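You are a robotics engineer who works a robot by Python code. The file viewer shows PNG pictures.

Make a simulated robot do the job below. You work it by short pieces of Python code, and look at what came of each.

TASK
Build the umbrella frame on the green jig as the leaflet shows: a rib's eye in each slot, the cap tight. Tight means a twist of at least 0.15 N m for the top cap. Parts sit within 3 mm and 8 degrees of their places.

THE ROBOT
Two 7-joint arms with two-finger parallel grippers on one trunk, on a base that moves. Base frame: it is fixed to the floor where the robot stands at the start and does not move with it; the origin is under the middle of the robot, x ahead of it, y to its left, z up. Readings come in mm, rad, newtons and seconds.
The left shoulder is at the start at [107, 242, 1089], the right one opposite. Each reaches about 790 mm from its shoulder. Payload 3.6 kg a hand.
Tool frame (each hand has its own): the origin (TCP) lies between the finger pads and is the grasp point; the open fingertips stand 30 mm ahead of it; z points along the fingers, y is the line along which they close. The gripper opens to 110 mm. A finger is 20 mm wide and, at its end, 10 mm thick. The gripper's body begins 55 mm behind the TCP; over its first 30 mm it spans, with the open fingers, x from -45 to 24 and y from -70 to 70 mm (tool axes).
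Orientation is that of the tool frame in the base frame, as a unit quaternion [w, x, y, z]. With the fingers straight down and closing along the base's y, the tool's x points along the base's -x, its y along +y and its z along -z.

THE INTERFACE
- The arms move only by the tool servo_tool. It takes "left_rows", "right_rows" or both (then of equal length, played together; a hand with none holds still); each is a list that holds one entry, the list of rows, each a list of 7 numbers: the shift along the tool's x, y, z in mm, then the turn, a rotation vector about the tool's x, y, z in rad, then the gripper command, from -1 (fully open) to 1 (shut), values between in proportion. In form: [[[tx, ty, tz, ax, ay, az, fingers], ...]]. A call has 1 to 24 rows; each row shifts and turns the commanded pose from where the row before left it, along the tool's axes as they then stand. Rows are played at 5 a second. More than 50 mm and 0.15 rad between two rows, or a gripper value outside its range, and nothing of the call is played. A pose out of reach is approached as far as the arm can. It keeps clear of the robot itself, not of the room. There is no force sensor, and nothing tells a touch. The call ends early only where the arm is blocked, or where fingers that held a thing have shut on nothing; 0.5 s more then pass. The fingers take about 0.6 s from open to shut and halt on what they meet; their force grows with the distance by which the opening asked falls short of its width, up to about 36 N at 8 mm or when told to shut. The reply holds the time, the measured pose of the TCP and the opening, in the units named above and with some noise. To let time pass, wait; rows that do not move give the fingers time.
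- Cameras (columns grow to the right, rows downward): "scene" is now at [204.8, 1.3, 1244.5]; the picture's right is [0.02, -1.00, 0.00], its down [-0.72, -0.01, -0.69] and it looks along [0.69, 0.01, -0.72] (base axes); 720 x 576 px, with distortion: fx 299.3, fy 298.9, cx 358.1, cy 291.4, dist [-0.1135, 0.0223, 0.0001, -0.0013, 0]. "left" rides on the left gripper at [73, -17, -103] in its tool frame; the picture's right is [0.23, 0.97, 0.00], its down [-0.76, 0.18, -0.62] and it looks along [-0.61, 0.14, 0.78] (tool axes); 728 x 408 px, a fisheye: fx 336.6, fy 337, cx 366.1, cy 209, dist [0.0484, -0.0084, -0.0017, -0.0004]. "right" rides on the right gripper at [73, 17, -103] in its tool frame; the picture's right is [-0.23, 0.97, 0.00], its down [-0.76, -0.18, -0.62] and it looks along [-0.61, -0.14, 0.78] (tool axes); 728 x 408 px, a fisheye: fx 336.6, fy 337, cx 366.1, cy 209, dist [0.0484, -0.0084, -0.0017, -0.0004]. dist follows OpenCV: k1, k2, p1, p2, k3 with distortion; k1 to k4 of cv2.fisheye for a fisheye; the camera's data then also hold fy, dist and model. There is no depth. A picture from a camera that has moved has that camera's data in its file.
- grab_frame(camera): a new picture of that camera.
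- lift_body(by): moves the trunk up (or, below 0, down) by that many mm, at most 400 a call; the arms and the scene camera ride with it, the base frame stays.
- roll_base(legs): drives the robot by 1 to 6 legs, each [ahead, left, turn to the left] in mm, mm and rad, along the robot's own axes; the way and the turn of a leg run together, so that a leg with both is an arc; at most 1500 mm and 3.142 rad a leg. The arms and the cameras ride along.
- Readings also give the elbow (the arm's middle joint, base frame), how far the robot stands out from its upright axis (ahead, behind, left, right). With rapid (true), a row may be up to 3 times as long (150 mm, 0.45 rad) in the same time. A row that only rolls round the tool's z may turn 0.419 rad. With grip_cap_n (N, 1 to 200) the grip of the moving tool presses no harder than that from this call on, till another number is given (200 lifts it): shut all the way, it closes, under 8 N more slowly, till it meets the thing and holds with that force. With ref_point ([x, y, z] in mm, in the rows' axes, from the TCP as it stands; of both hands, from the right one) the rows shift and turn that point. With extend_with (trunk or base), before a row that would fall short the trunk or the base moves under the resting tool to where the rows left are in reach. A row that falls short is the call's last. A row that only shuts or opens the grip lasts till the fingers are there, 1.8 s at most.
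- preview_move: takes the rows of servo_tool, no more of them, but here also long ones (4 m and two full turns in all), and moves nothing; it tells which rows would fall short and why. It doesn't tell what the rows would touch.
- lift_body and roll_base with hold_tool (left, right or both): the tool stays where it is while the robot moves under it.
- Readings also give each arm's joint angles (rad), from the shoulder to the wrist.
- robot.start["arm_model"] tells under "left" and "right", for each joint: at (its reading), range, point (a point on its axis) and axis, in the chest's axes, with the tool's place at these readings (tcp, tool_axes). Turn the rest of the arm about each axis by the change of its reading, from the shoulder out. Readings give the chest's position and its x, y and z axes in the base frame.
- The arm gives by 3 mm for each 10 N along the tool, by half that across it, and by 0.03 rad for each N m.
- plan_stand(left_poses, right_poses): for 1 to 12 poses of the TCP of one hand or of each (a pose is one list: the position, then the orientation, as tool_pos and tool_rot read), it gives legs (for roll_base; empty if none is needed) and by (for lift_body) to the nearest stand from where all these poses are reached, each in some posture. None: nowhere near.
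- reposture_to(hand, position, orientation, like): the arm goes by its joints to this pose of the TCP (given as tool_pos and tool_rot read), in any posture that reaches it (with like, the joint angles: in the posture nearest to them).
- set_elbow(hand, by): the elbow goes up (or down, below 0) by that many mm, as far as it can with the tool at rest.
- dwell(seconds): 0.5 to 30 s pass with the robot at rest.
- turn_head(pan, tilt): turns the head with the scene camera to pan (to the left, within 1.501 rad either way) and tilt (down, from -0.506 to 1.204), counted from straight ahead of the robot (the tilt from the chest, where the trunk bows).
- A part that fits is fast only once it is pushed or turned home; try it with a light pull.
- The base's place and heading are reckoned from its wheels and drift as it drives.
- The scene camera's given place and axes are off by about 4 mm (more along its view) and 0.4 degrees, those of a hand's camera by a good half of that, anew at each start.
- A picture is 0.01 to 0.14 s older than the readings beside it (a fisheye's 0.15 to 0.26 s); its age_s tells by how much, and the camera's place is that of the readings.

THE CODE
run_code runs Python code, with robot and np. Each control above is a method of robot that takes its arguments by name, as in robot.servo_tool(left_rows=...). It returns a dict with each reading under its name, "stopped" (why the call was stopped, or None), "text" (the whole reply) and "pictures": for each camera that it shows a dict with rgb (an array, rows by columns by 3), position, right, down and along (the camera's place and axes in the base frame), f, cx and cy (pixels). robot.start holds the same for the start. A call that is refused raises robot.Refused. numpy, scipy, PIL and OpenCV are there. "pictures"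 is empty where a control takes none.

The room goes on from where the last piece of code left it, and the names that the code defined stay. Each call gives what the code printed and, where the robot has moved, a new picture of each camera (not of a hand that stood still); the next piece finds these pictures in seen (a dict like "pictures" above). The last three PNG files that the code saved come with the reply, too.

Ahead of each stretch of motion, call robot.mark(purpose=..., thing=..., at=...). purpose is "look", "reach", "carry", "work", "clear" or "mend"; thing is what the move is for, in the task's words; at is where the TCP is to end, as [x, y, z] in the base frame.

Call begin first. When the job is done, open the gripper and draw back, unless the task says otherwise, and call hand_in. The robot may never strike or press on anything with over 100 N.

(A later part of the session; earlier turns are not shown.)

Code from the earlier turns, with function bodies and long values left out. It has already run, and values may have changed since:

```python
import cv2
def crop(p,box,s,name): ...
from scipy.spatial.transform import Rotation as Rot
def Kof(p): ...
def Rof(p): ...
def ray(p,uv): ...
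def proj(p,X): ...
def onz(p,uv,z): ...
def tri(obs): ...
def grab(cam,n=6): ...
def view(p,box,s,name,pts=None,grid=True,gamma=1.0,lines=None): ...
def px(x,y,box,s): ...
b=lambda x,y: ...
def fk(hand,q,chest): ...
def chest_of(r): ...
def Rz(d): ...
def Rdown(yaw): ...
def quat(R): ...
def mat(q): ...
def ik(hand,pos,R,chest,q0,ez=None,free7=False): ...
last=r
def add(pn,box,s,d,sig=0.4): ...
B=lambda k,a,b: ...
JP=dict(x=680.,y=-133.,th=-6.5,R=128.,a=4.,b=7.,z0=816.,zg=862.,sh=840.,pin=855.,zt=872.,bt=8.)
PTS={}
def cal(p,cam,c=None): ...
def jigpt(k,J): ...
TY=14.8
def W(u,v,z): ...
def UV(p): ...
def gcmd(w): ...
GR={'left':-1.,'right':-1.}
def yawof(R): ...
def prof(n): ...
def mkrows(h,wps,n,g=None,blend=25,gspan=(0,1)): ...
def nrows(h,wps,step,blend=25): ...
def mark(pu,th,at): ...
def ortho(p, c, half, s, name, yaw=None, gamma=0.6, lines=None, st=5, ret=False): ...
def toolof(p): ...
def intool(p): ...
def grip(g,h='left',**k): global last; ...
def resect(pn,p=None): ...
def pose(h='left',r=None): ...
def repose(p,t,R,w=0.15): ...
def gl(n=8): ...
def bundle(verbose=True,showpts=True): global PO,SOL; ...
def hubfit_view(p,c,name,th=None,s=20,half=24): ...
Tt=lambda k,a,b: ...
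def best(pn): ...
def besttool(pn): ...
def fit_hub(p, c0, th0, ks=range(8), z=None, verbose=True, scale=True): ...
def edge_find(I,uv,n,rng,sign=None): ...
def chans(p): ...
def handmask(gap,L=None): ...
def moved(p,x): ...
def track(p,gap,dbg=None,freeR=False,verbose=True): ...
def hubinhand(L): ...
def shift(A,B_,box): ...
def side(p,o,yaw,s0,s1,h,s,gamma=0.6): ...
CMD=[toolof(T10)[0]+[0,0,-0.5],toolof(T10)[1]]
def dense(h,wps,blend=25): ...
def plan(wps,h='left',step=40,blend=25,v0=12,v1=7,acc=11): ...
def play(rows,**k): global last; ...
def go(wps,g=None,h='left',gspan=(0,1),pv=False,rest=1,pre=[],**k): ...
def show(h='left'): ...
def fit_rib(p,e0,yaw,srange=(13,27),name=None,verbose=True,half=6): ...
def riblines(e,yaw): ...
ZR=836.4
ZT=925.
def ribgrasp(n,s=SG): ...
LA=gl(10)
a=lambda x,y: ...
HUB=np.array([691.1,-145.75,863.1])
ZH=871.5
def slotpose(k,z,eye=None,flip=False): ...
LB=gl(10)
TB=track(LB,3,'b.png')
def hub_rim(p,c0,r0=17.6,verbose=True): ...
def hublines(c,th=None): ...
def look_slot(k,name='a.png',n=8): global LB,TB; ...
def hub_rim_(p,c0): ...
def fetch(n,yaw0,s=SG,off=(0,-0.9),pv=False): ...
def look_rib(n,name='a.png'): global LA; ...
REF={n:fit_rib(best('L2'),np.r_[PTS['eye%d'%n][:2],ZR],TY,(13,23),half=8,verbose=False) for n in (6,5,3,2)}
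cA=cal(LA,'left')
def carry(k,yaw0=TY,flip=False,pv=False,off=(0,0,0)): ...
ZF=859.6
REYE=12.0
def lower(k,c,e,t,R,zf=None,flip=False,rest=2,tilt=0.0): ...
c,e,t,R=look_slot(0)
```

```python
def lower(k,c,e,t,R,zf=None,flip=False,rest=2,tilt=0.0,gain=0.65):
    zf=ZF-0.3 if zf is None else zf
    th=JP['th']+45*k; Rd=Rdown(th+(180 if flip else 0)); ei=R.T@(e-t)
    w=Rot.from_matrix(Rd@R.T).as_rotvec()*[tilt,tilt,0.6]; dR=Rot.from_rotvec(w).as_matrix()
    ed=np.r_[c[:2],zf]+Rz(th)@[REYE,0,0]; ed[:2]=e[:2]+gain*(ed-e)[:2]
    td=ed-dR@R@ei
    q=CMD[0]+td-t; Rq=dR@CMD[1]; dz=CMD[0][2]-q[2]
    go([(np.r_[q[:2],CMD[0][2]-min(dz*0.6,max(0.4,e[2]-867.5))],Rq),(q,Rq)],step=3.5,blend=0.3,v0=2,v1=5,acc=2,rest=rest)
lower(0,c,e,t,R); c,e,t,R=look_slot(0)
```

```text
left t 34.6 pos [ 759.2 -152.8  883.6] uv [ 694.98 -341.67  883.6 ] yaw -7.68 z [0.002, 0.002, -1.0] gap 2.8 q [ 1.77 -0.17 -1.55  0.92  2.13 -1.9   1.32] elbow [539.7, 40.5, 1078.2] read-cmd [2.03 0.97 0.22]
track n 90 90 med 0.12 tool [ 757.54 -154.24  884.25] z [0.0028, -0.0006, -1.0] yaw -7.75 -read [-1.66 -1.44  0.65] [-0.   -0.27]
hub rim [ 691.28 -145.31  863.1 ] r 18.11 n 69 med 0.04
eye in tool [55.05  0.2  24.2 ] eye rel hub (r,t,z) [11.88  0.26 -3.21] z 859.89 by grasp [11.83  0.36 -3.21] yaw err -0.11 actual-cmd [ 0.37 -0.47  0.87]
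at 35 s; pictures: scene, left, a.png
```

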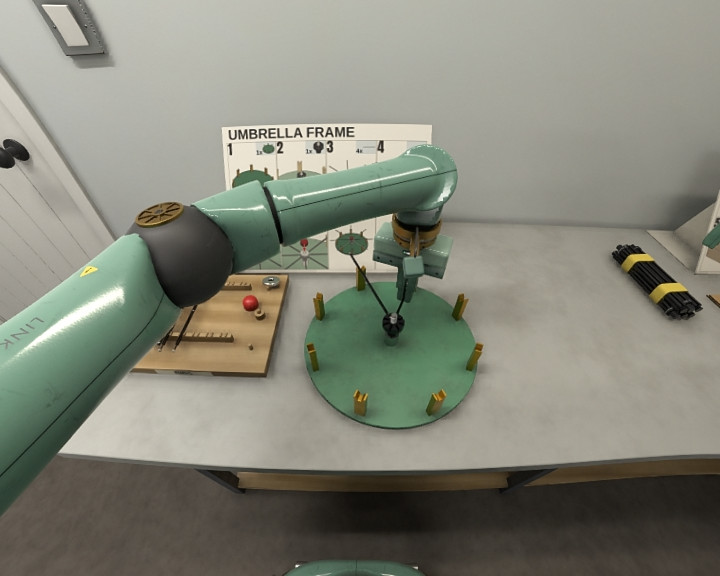

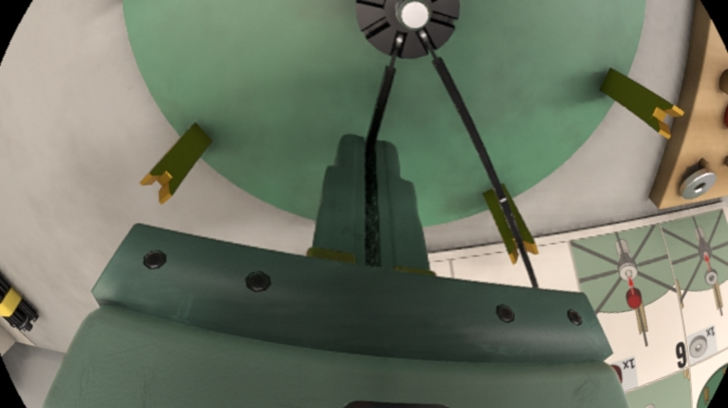

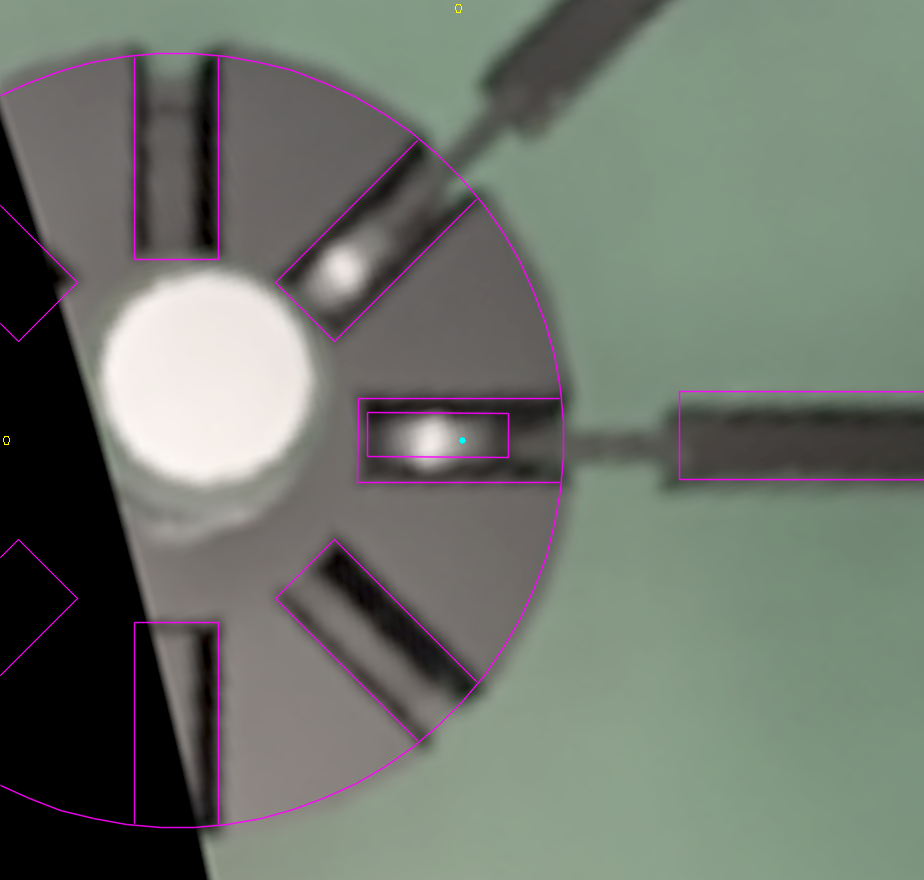

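```python
def release(w=15):
    mark('clear','rib',np.r_[CMD[0][:2],ZT]); play({'left':[[0,0,0,0,0,0,gcmd(w)]]}); print('gap',last['left_finger_gap'])
    assert last['left_finger_gap']>w-3
release(13)
fetch(4,-7.6,s=-4,off=(0,-2.5))
LA=gl(8); cA=cal(LA,'left'); t,R=toolof(LA)
ortho(cA,np.r_[t[:2],ZR]+W(15,0,0),(40,35),12,'a.png')
view(LA,(290,110,470,280),6,'b.png',gamma=0.6)
SB=grab('scene',6); view(SB,(105,280,215,370),9,'c.png',gamma=0.6)
```

```text
gap 12.7
left t 39.0 pos [545.1 213.4 860. ] uv [581.53  67.08 860.  ] yaw 14.59 z [-0.006, 0.001, -1.0] gap 12.7 q [ 1.72  1.21 -1.59  2.05  2.06 -1.81  1.42] elbow [294.7, 348.0, 1075.3] read-cmd [-0.77  0.19 -0.4 ]
at 39 s; pictures: scene, left, a.png, b.png, c.png
```

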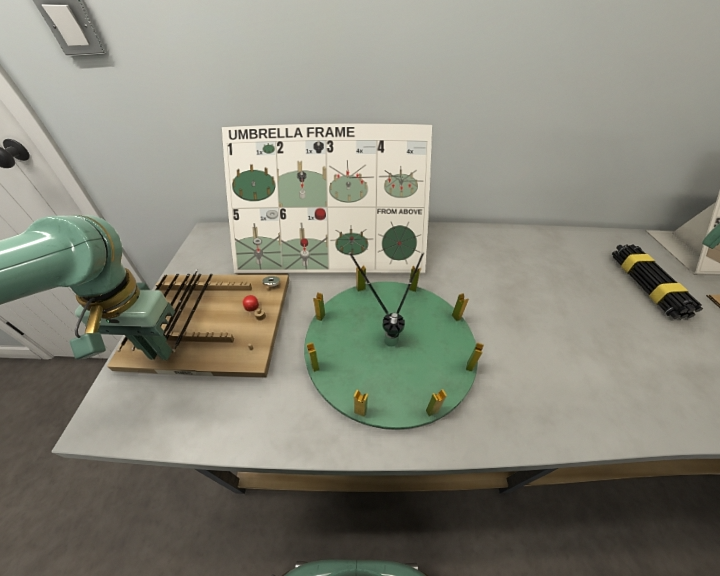

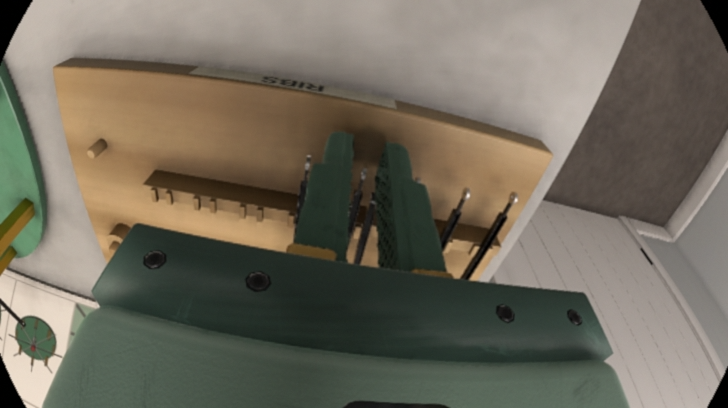

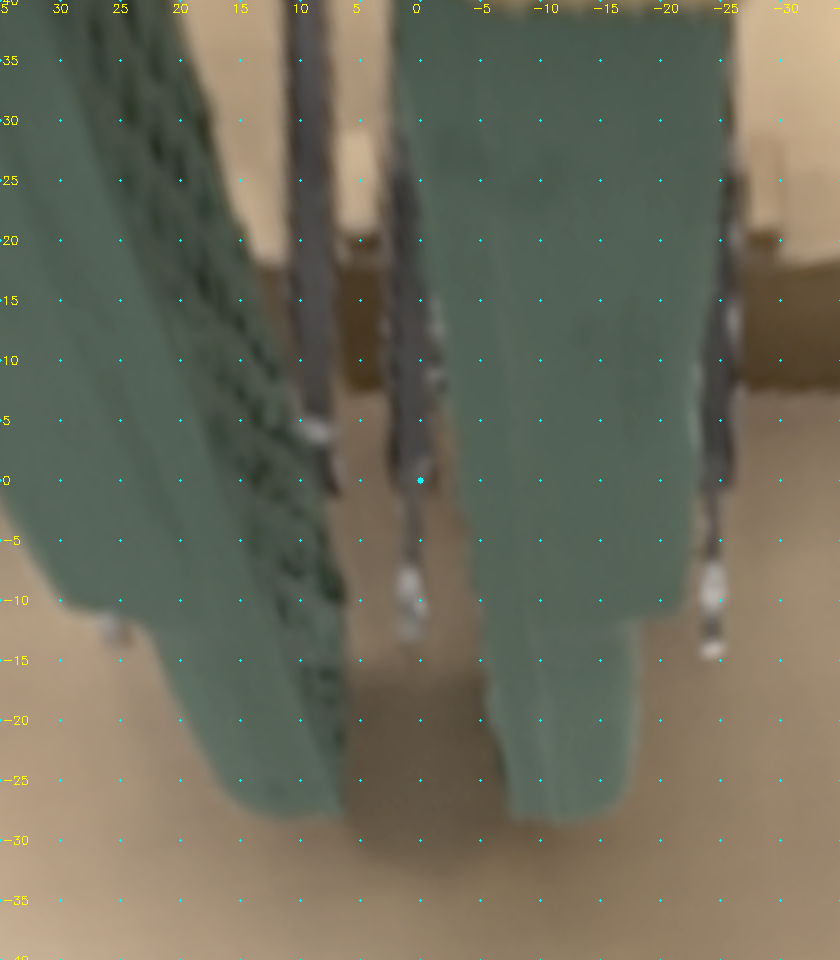

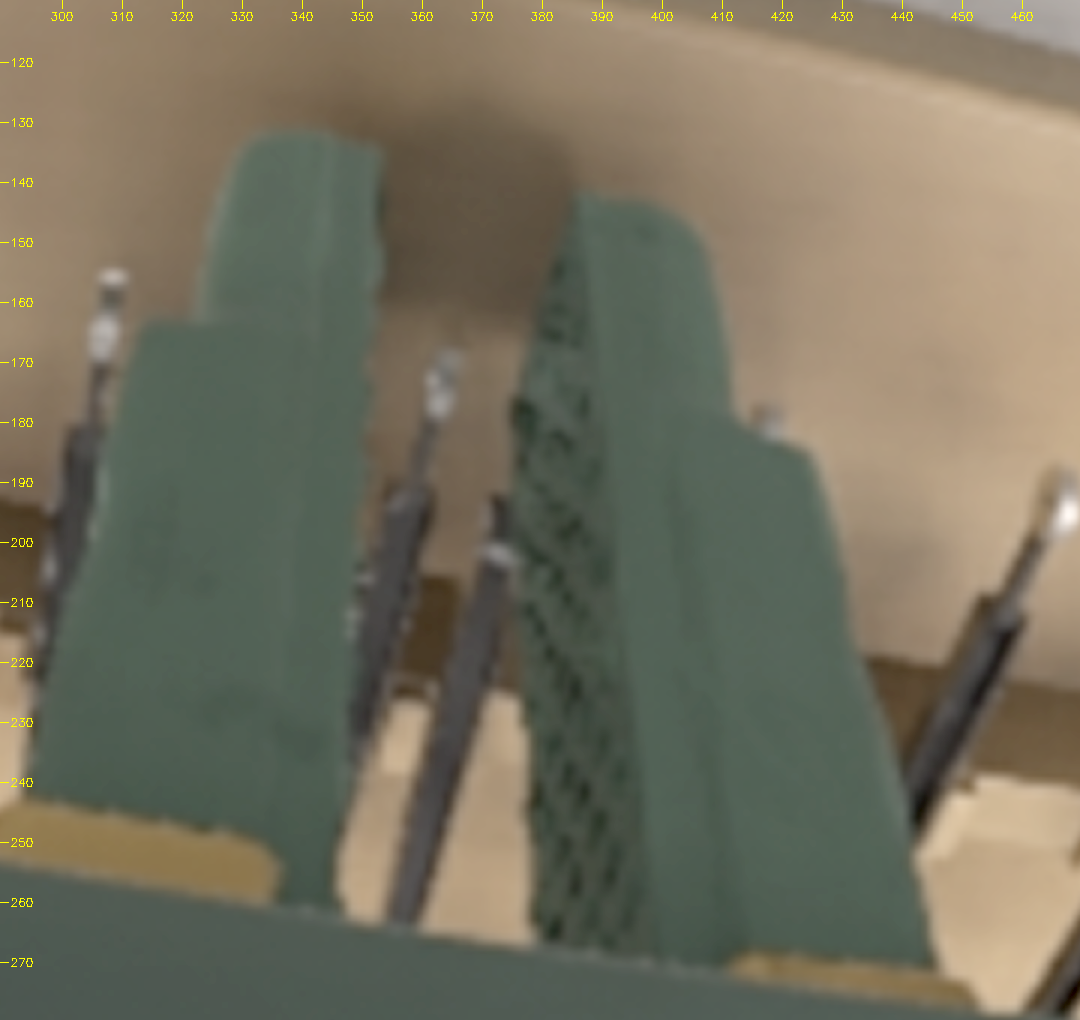

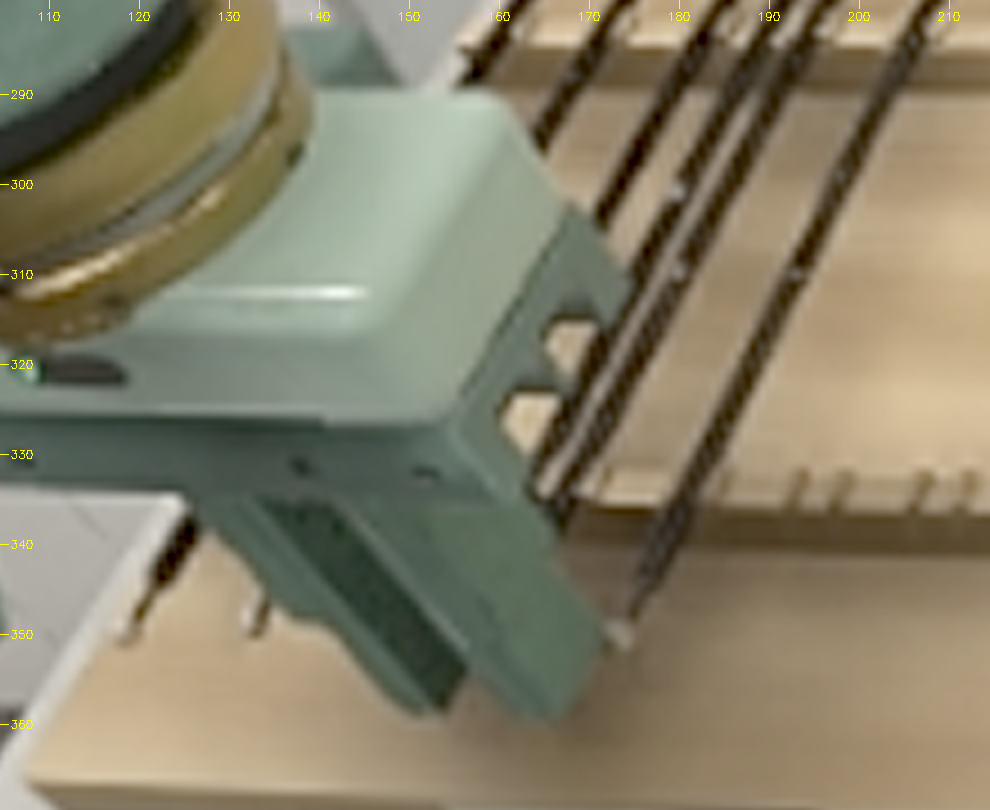

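```python
p=CMD[0]; mark('reach','rib',p+W(23.2,-1.5,0))
go([(p+W(2,-1.5,0),CMD[1]),(p+W(23.0,-1.5,0),CMD[1])],step=5,blend=1,v0=4,v1=3,acc=4,rest=2)
LA=gl(8); cA=cal(LA,'left'); t,R=toolof(LA)
ortho(cA,np.r_[t[:2],ZR],(40,35),12,'a.png');
```

```text
left t 40.7 pos [569.2 218.2 860.5] uv [606.05  65.56 860.5 ] yaw 14.59 z [-0.006, 0.001, -1.0] gap 12.7 q [ 1.72  1.15 -1.58  1.96  2.07 -1.81  1.39] elbow [311.8, 346.3, 1074.0] read-cmd [0.71 0.56 0.1 ]
at 41 s; pictures: scene, left, a.png
```

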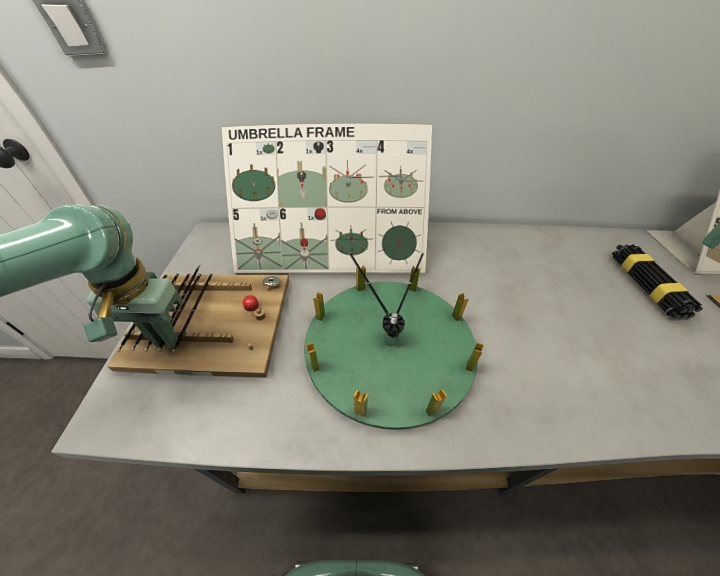

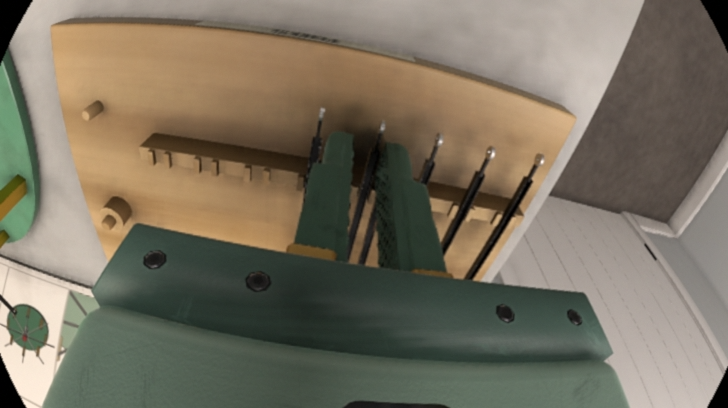

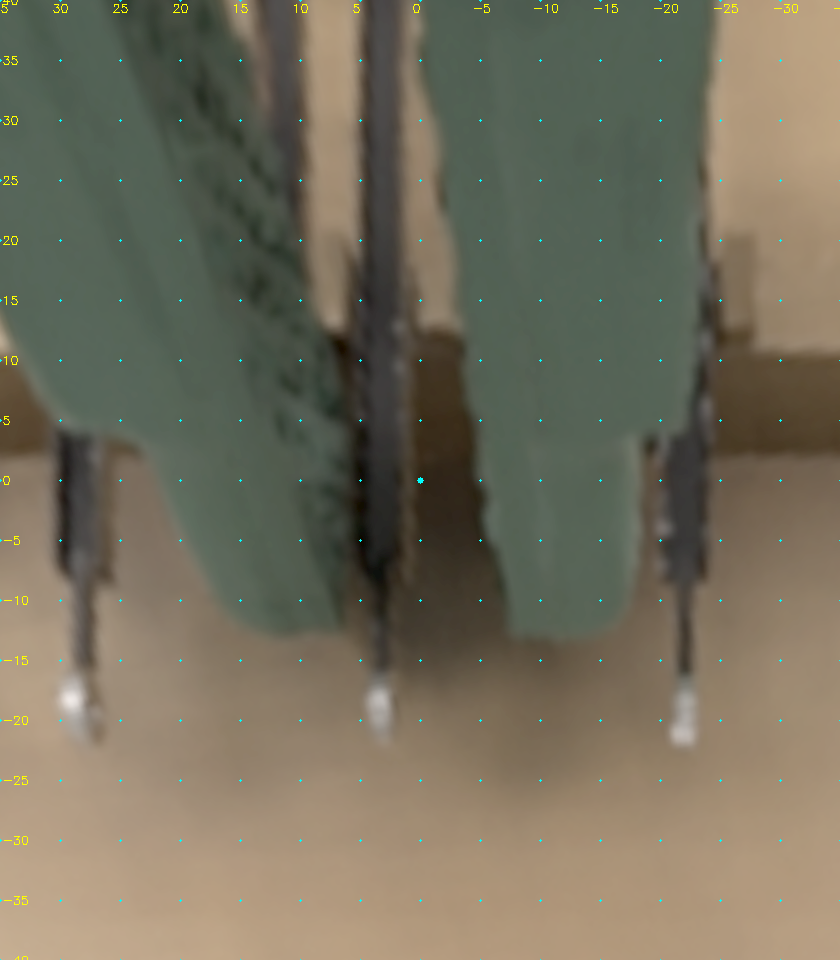

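```python
play({'left':[[0.3,2.7,0,0,0,0,GR['left']],[0,0,0,0,0,0,1]]}); show()
LA=gl(8); cA=cal(LA,'left'); t,R=toolof(LA)
ortho(cA,np.r_[t[:2],ZR]+W(-10,0,0),(20,32),18,'a.png');
for n in (3,2):
    e_=fit_rib(cA,REF[n],TY,(12,19),half=6,verbose=False); print(n,UV(e_-REF[n]),UV(e_-cA['position']),R.T@(e_-t))
```

```text
left t 41.5 pos [568.  219.4 860.6] uv [605.2   67.03 860.6 ] yaw 15.06 z [-0.006, 0.001, -1.0] gap 2.9 q [ 1.72  1.15 -1.58  1.96  2.07 -1.81  1.39] elbow [310.5, 347.8, 1075.1] read-cmd [ 0.49 -0.77  0.2 ]
3 [ 0.29 -1.55  0.  ] [  54.79   42.6  -127.33] [18.3  25.24 24.41]
2 [ 0.95 -1.35  0.  ] [  55.3    67.89 -127.33] [17.7  50.52 24.48]
at 42 s; pictures: scene, left, a.png
```

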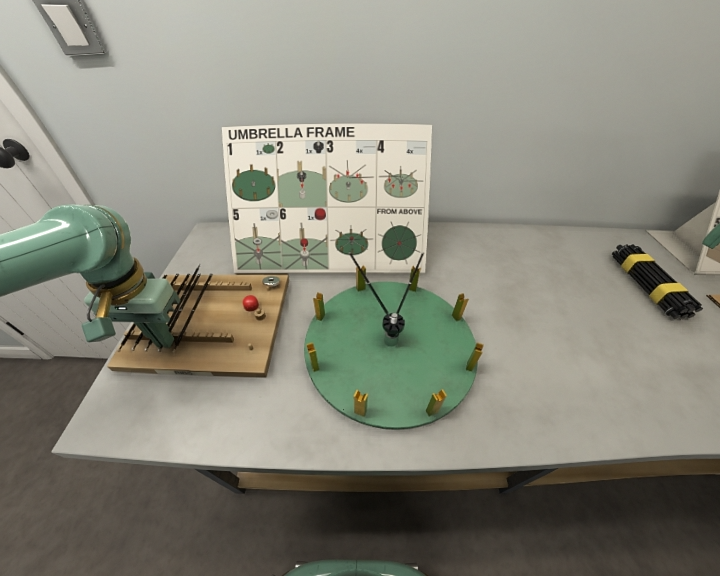

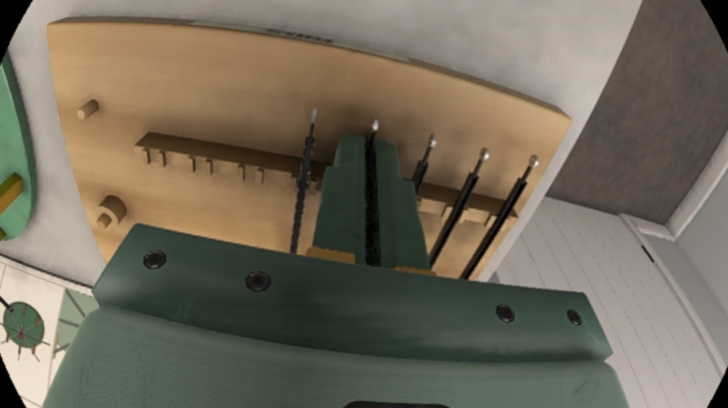

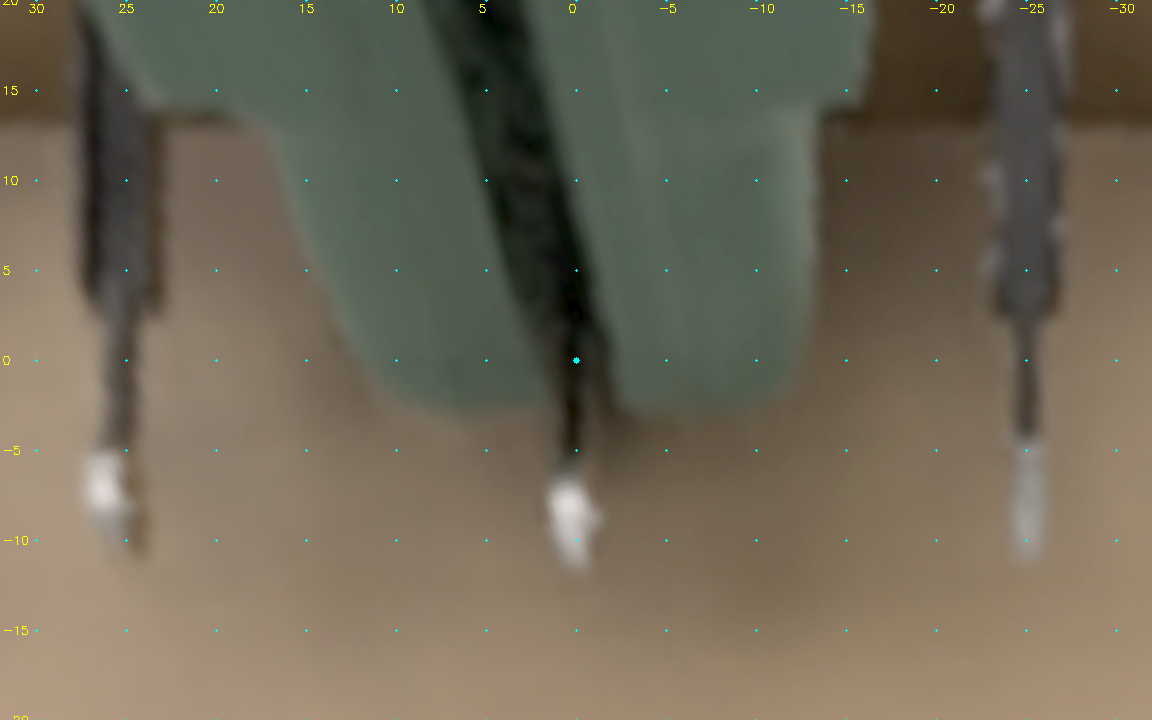

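```python
EYE=np.array([18.9,0.2,24.3]); p=CMD[0].copy()
mark('carry','rib: eye into its slot in the hub',slotpose(-2,ZF)[0])
go([(p+W(-1.5,0,3),CMD[1]),(np.r_[p[:2],900]+W(-2,0,0),CMD[1]),(np.r_[p[:2],920]+W(-2,-30,0),CMD[1])],step=25,blend=18,v0=4,rest=0)
SB=grab('scene',6); cS=cal(SB,'scene'); t,R=pose()
view(SB,(100,215,260,370),6.5,'c.png',gamma=0.6,pts=[t+R@(EYE-[s_,0,0]) for s_ in (0,88,187)])
```

```text
left t 43.1 pos [574.  191.9 919.3] uv [603.98  38.91 919.3 ] yaw 15.06 z [-0.006, 0.001, -1.0] gap 2.9 q [ 1.87  1.09 -1.57  1.99  2.26 -1.97  1.55] elbow [328.7, 340.0, 1096.9] read-cmd [ 0.76  1.25 -0.7 ]
at 43 s; pictures: scene, left, c.png
```

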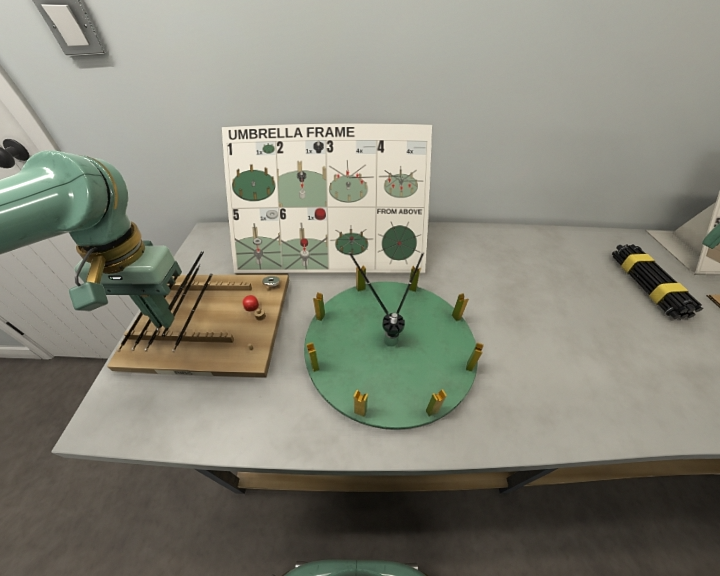

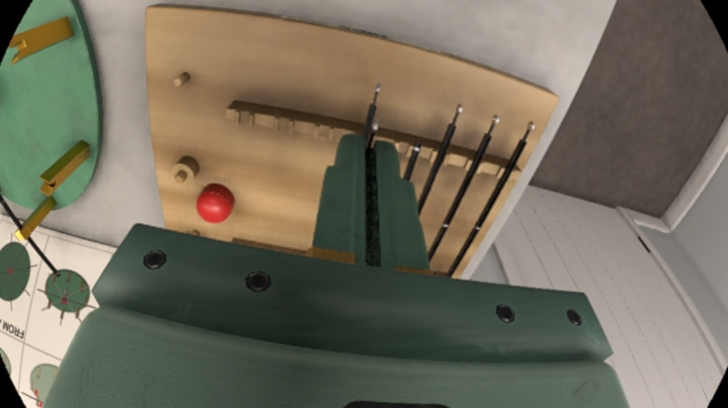

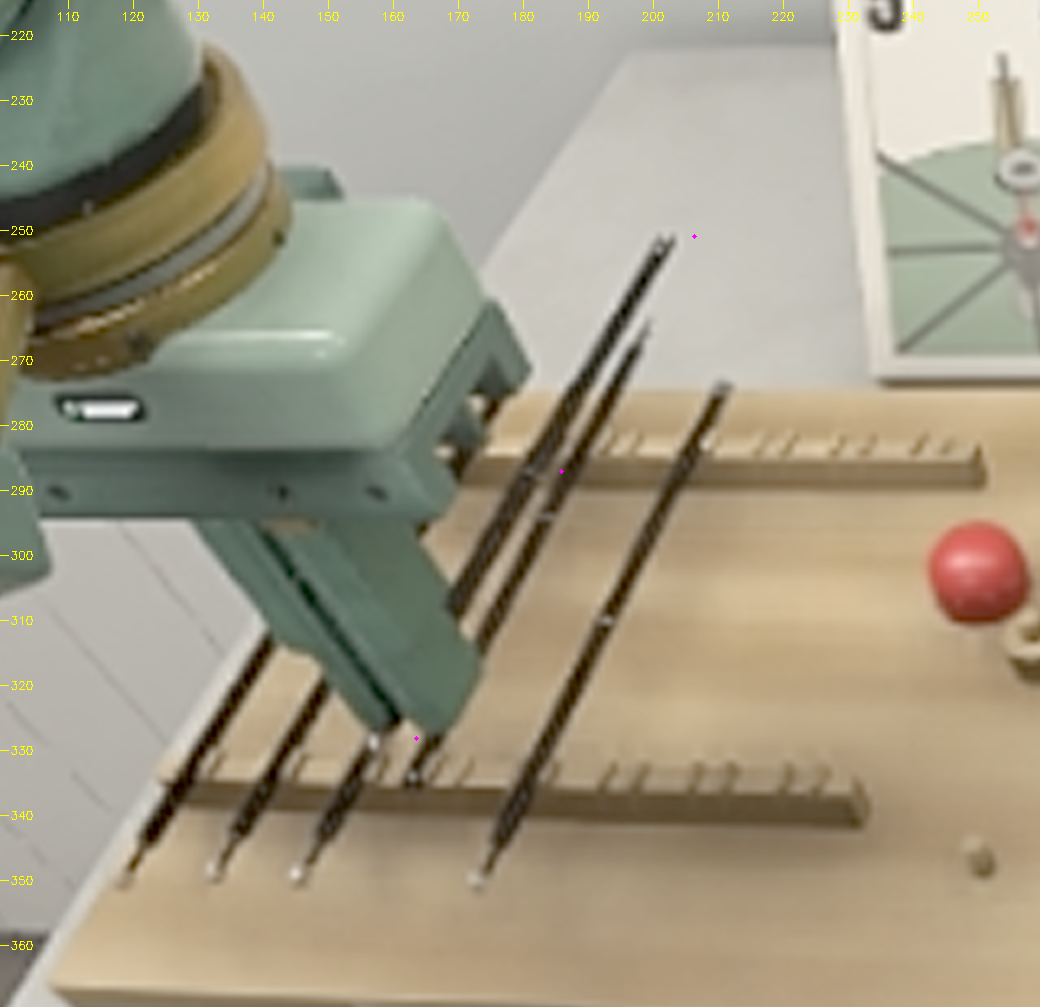

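```python
def look_slot(k,name='a.png',n=8,fit=True,sr=(13,26)):
    global LB,TB
    LB=gl(n); TB=track(LB,max(3,last['left_finger_gap'])); c_=cal(TB,'left'); t,R=toolof(TB); th=JP['th']+45*k
    c=hub_rim(c_,HUB) if fit else fit_hub(c_,HUB,JP['th'],[(k+i)%8 for i in (2,3,4,5,6)])[0]
    e0=t+R@EYE; e=fit_rib(c_,e0,yawof(R),sr,verbose=False) if fit else e0
    print('eye in tool',R.T@(e-t),'eye rel hub (r,t,z)',Rz(th).T@(e-c),'z %.2f'%e[2],'by grasp',Rz(th).T@(e0-c),'yaw err %.2f'%((yawof(R)-th+180)%360-180),'actual-cmd',t-CMD[0],1000*Rot.from_matrix(R@CMD[1].T).as_rotvec())
    ortho(c_,c+Rz(th)@[13 if fit else 4,0,0],(20,23),22,name,yaw=th+90,lines=hublines(c)+riblines(np.r_[e[:2],c[2]],yawof(R)),st=100)
    return c,e,t,R
HUB[:2]=[690.95,-145.5]
carry(-2); c,e,t,R=look_slot(-2,fit=False)
ortho(cal(TB,'left'),e,(10,15),30,'b.png',yaw=yawof(R)+90,lines=riblines(e,yawof(R)),st=100)
SB=grab('scene',6); cS=cal(SB,'scene')
view(SB,(360,280,540,390),7,'c.png',gamma=0.6,pts=[t+R@(EYE-[s_,0,0]) for s_ in (0,88,187)]+[jigpt(('G',6),JP)])
```

```text
left t 47.3 pos [ 686.4 -176.6  896.2] uv [ 618.52 -346.08  896.2 ] yaw -97.54 z [0.001, -0.002, -1.0] gap 2.9 q [ 1.63 -0.08 -1.34  1.34  2.1  -2.19  0.19] elbow [537.4, 69.4, 1039.8] read-cmd [-0.24 -0.5   0.4 ]
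track n 93 93 med 0.11 tool [ 686.99 -177.16  897.08] z [0.0008, -0.0036, -1.0] yaw -97.49 -read [ 0.59 -0.56  0.88] [ 0.   -0.31]
hub [ 691.22 -145.63  863.1 ] th -6.47 rin 10.27 halfw 0.94 rms 9.1
eye in tool [18.9  0.2 24.3] eye rel hub (r,t,z) [13.    0.19  9.61] z 872.71 by grasp [13.    0.19  9.61] yaw err 0.15 actual-cmd [ 0.35 -1.06  1.28] [-3.56 -0.76  2.56]
at 47 s; pictures: scene, left, a.png, b.png, c.png
```

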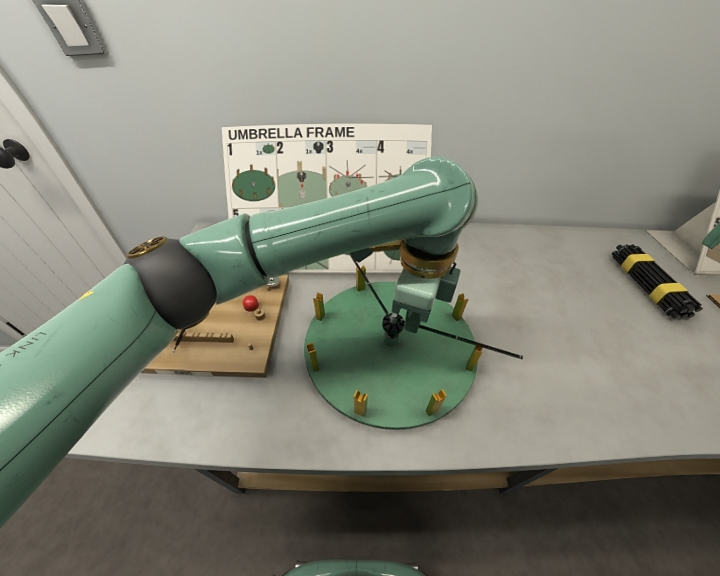

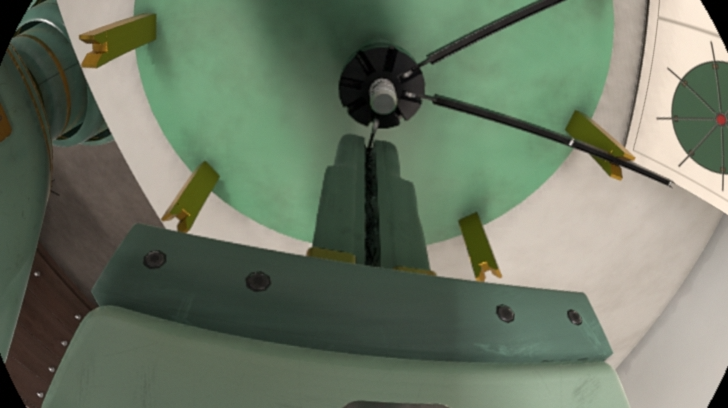

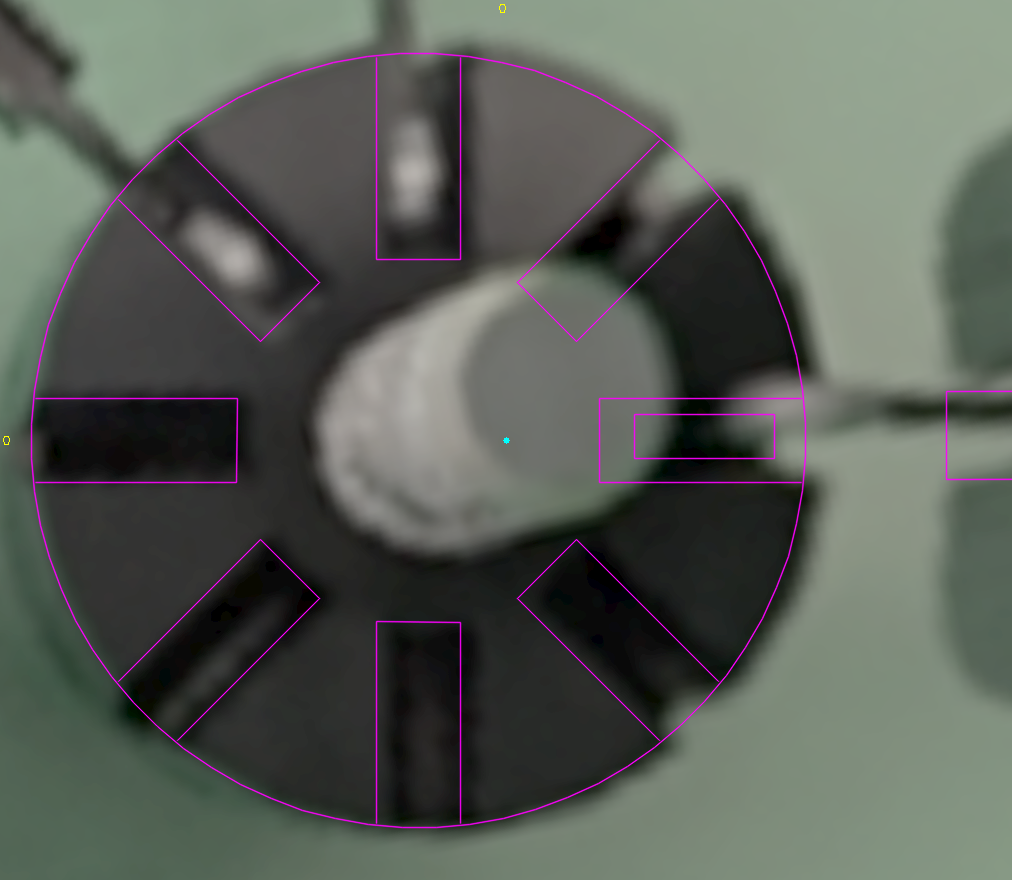

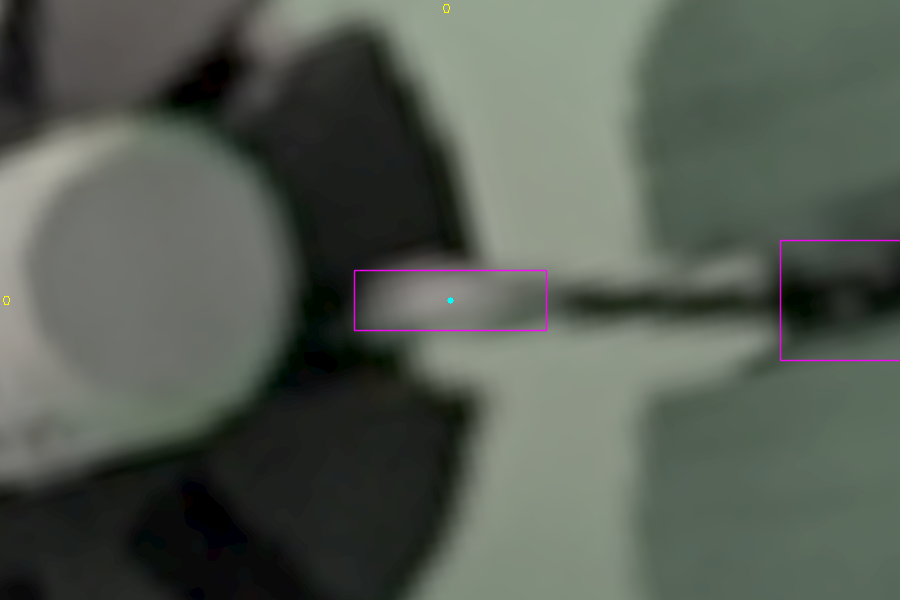

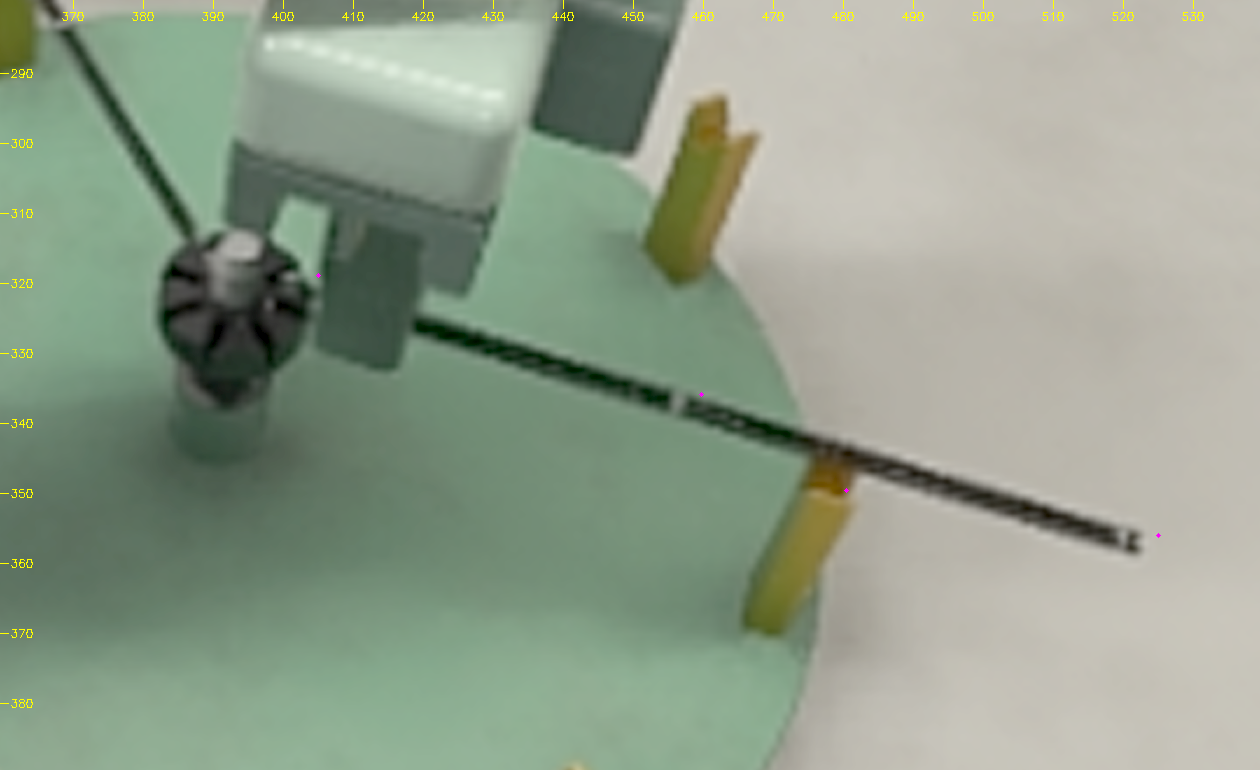

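```python
def look_slot(k,name='a.png',n=8,fit=True,sr=(13,26)):
    global LB,TB
    LB=gl(n); TB=track(LB,max(3,last['left_finger_gap'])); c_=cal(TB,'left'); t,R=toolof(TB); th=JP['th']+45*k
    c=hub_rim(c_,HUB)
    e0=t+R@EYE; e=fit_rib(c_,e0,yawof(R),sr,verbose=False) if fit else e0
    print('eye in tool',R.T@(e-t),'eye rel hub (r,t,z)',Rz(th).T@(e-c),'z %.2f'%e[2],'by grasp',Rz(th).T@(e0-c),'yaw err %.2f'%((yawof(R)-th+180)%360-180),'actual-cmd',t-CMD[0],1000*Rot.from_matrix(R@CMD[1].T).as_rotvec())
    ortho(c_,c+Rz(th)@[13 if fit else 4,0,0],(20,23),20,name,yaw=th+90,lines=hublines(c)+riblines(np.r_[e[:2],c[2]],yawof(R)),st=100)
    return c,e,t,R
c=hub_rim(cal(TB,'left'),HUB); d_=Rz(JP['th']-90).T@(e-c); print(d_); assert abs(d_[0]-12.5)<0.5 and abs(d_[1])<0.6
lower(-2,c,e,t,R,gain=0.5,zf=859.6); c,e,t,R=look_slot(-2,fit=False)
SB=grab('scene',6); view(SB,(360,280,540,390),7,'c.png',gamma=0.6)
```

```text
hub rim [ 691.19 -146.35  863.1 ] r 18.09 n 30 med 0.04
[12.27  0.12  9.61]
left t 48.8 pos [ 687.  -176.1  882.8] uv [ 619.22 -345.75  882.8 ] yaw -97.38 z [-0.002, -0.001, -1.0] gap 2.9 q [ 1.6  -0.08 -1.35  1.34  2.06 -2.18  0.18] elbow [535.3, 68.5, 1028.2] read-cmd [ 0.43 -0.15  0.11]
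track n 85 85 med 0.16 tool [ 685.06 -175.93  883.82] z [0.0082, -0.0065, -0.9999] yaw -97.06 -read [-1.94  0.17  1.02] [ 0.   -0.58]
hub rim [ 689.65 -145.76  863.1 ] r 18.11 n 30 med 0.03
eye in tool [18.9  0.2 24.3] eye rel hub (r,t,z) [11.74 -0.3  -3.68] z 859.42 by grasp [11.74 -0.3  -3.68] yaw err 0.58 actual-cmd [-1.51  0.02  1.13] [-6.55 -8.2  11.57]
at 49 s; pictures: scene, left, a.png, c.png
```

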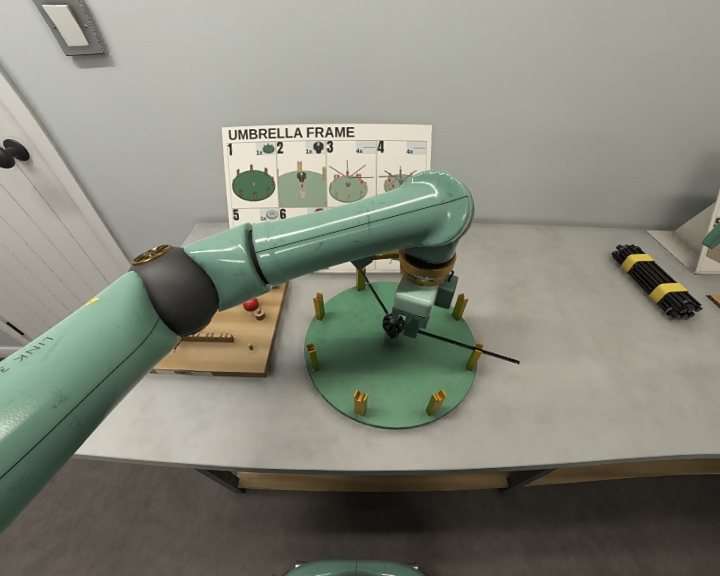

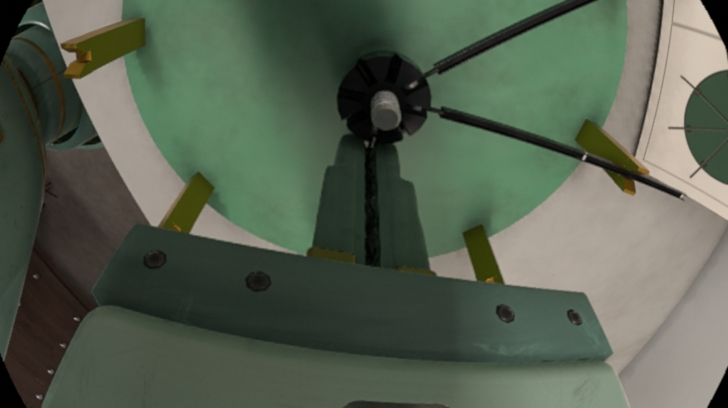

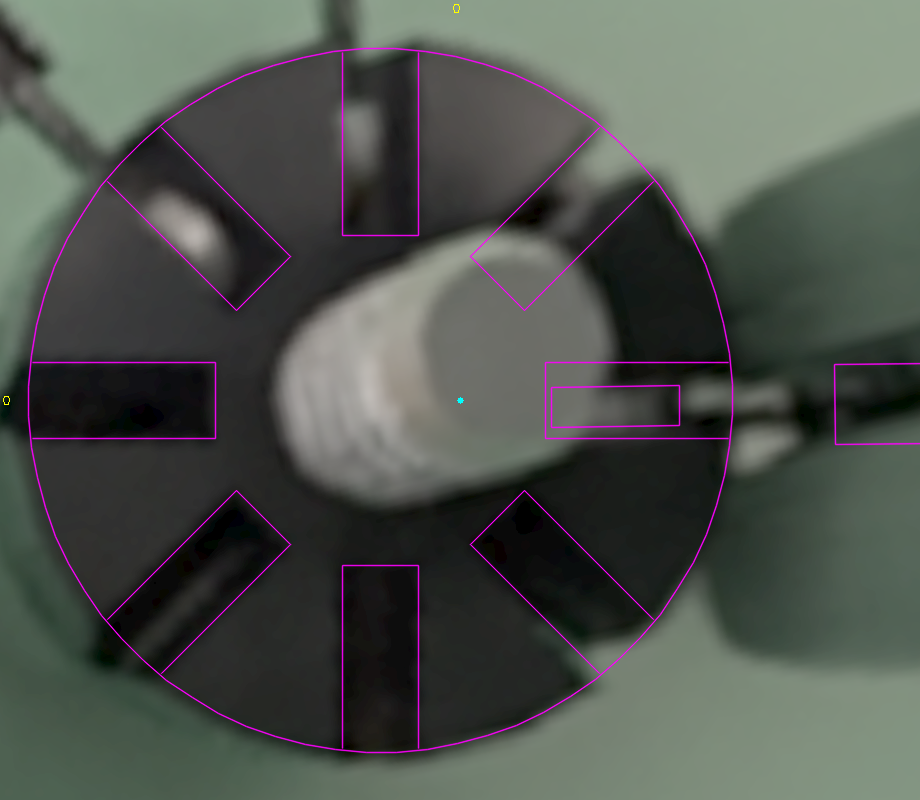

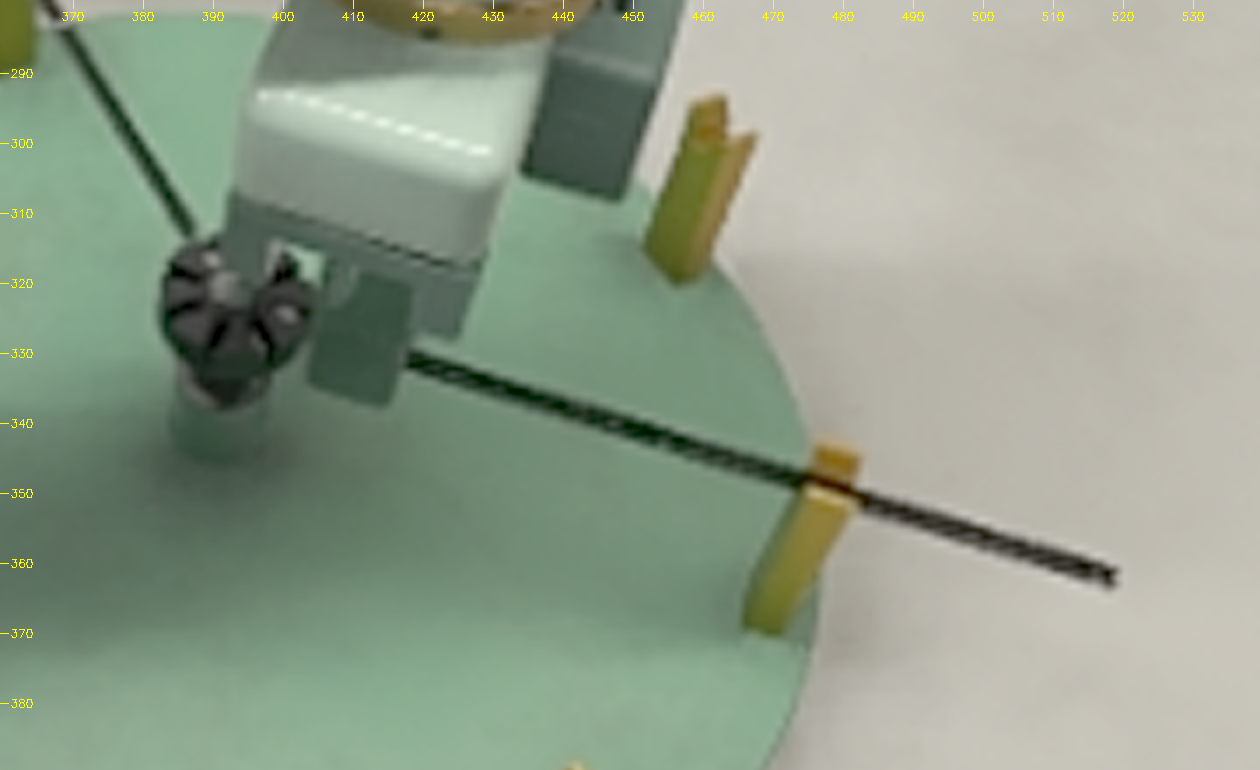

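```python
PLACED=[1,0,6]
_hm=handmask
def handmask(gap,L=None):
    m=_hm(gap)
    if CURP is not None:
        q=cal(CURP,'left')
        for k in PLACED:
            X=[np.r_[HUB[:2],859.7]+Rz(JP['th']+45*k)@[r_,0,0] for r_ in range(60,205,5)]
            cv2.polylines(m,[proj(q,X).round().astype(np.int32)],False,1,19)
    return m
_tr=track
def track(p,gap,dbg=None,freeR=False,verbose=True):
    global CURP; CURP=p; return _tr(p,gap,dbg,freeR,verbose)
track(LB,3,'b.png')
release(15)
fetch(5,-97.6,off=(0,-0.7)); ei=look_rib(5)
```

```text
track n 83 76 med 0.14 tool [ 685.04 -175.9   883.82] z [0.0084, -0.0066, -0.9999] yaw -97.05 -read [-1.96  0.2   1.02] [ 0.   -0.56]
gap 14.9
left t 53.8 pos [608.5 207.2 859.5] uv [641.24  44.89 859.5 ] yaw 14.59 z [-0.002, -0.0, -1.0] gap 14.9 q [ 1.72  1.02 -1.56  1.82  2.08 -1.82  1.38] elbow [350.5, 332.8, 1070.2] read-cmd [-0.29  1.53 -0.9 ]
rib eye [554.95 191.42 836.4 ] uv [585.43  43.31 836.4 ] width 3.80 slope 0.92 deg scatter 0.06
eye in tool [55.54 -1.66 23.13]
at 54 s; pictures: scene, left, b.png, a.png
```

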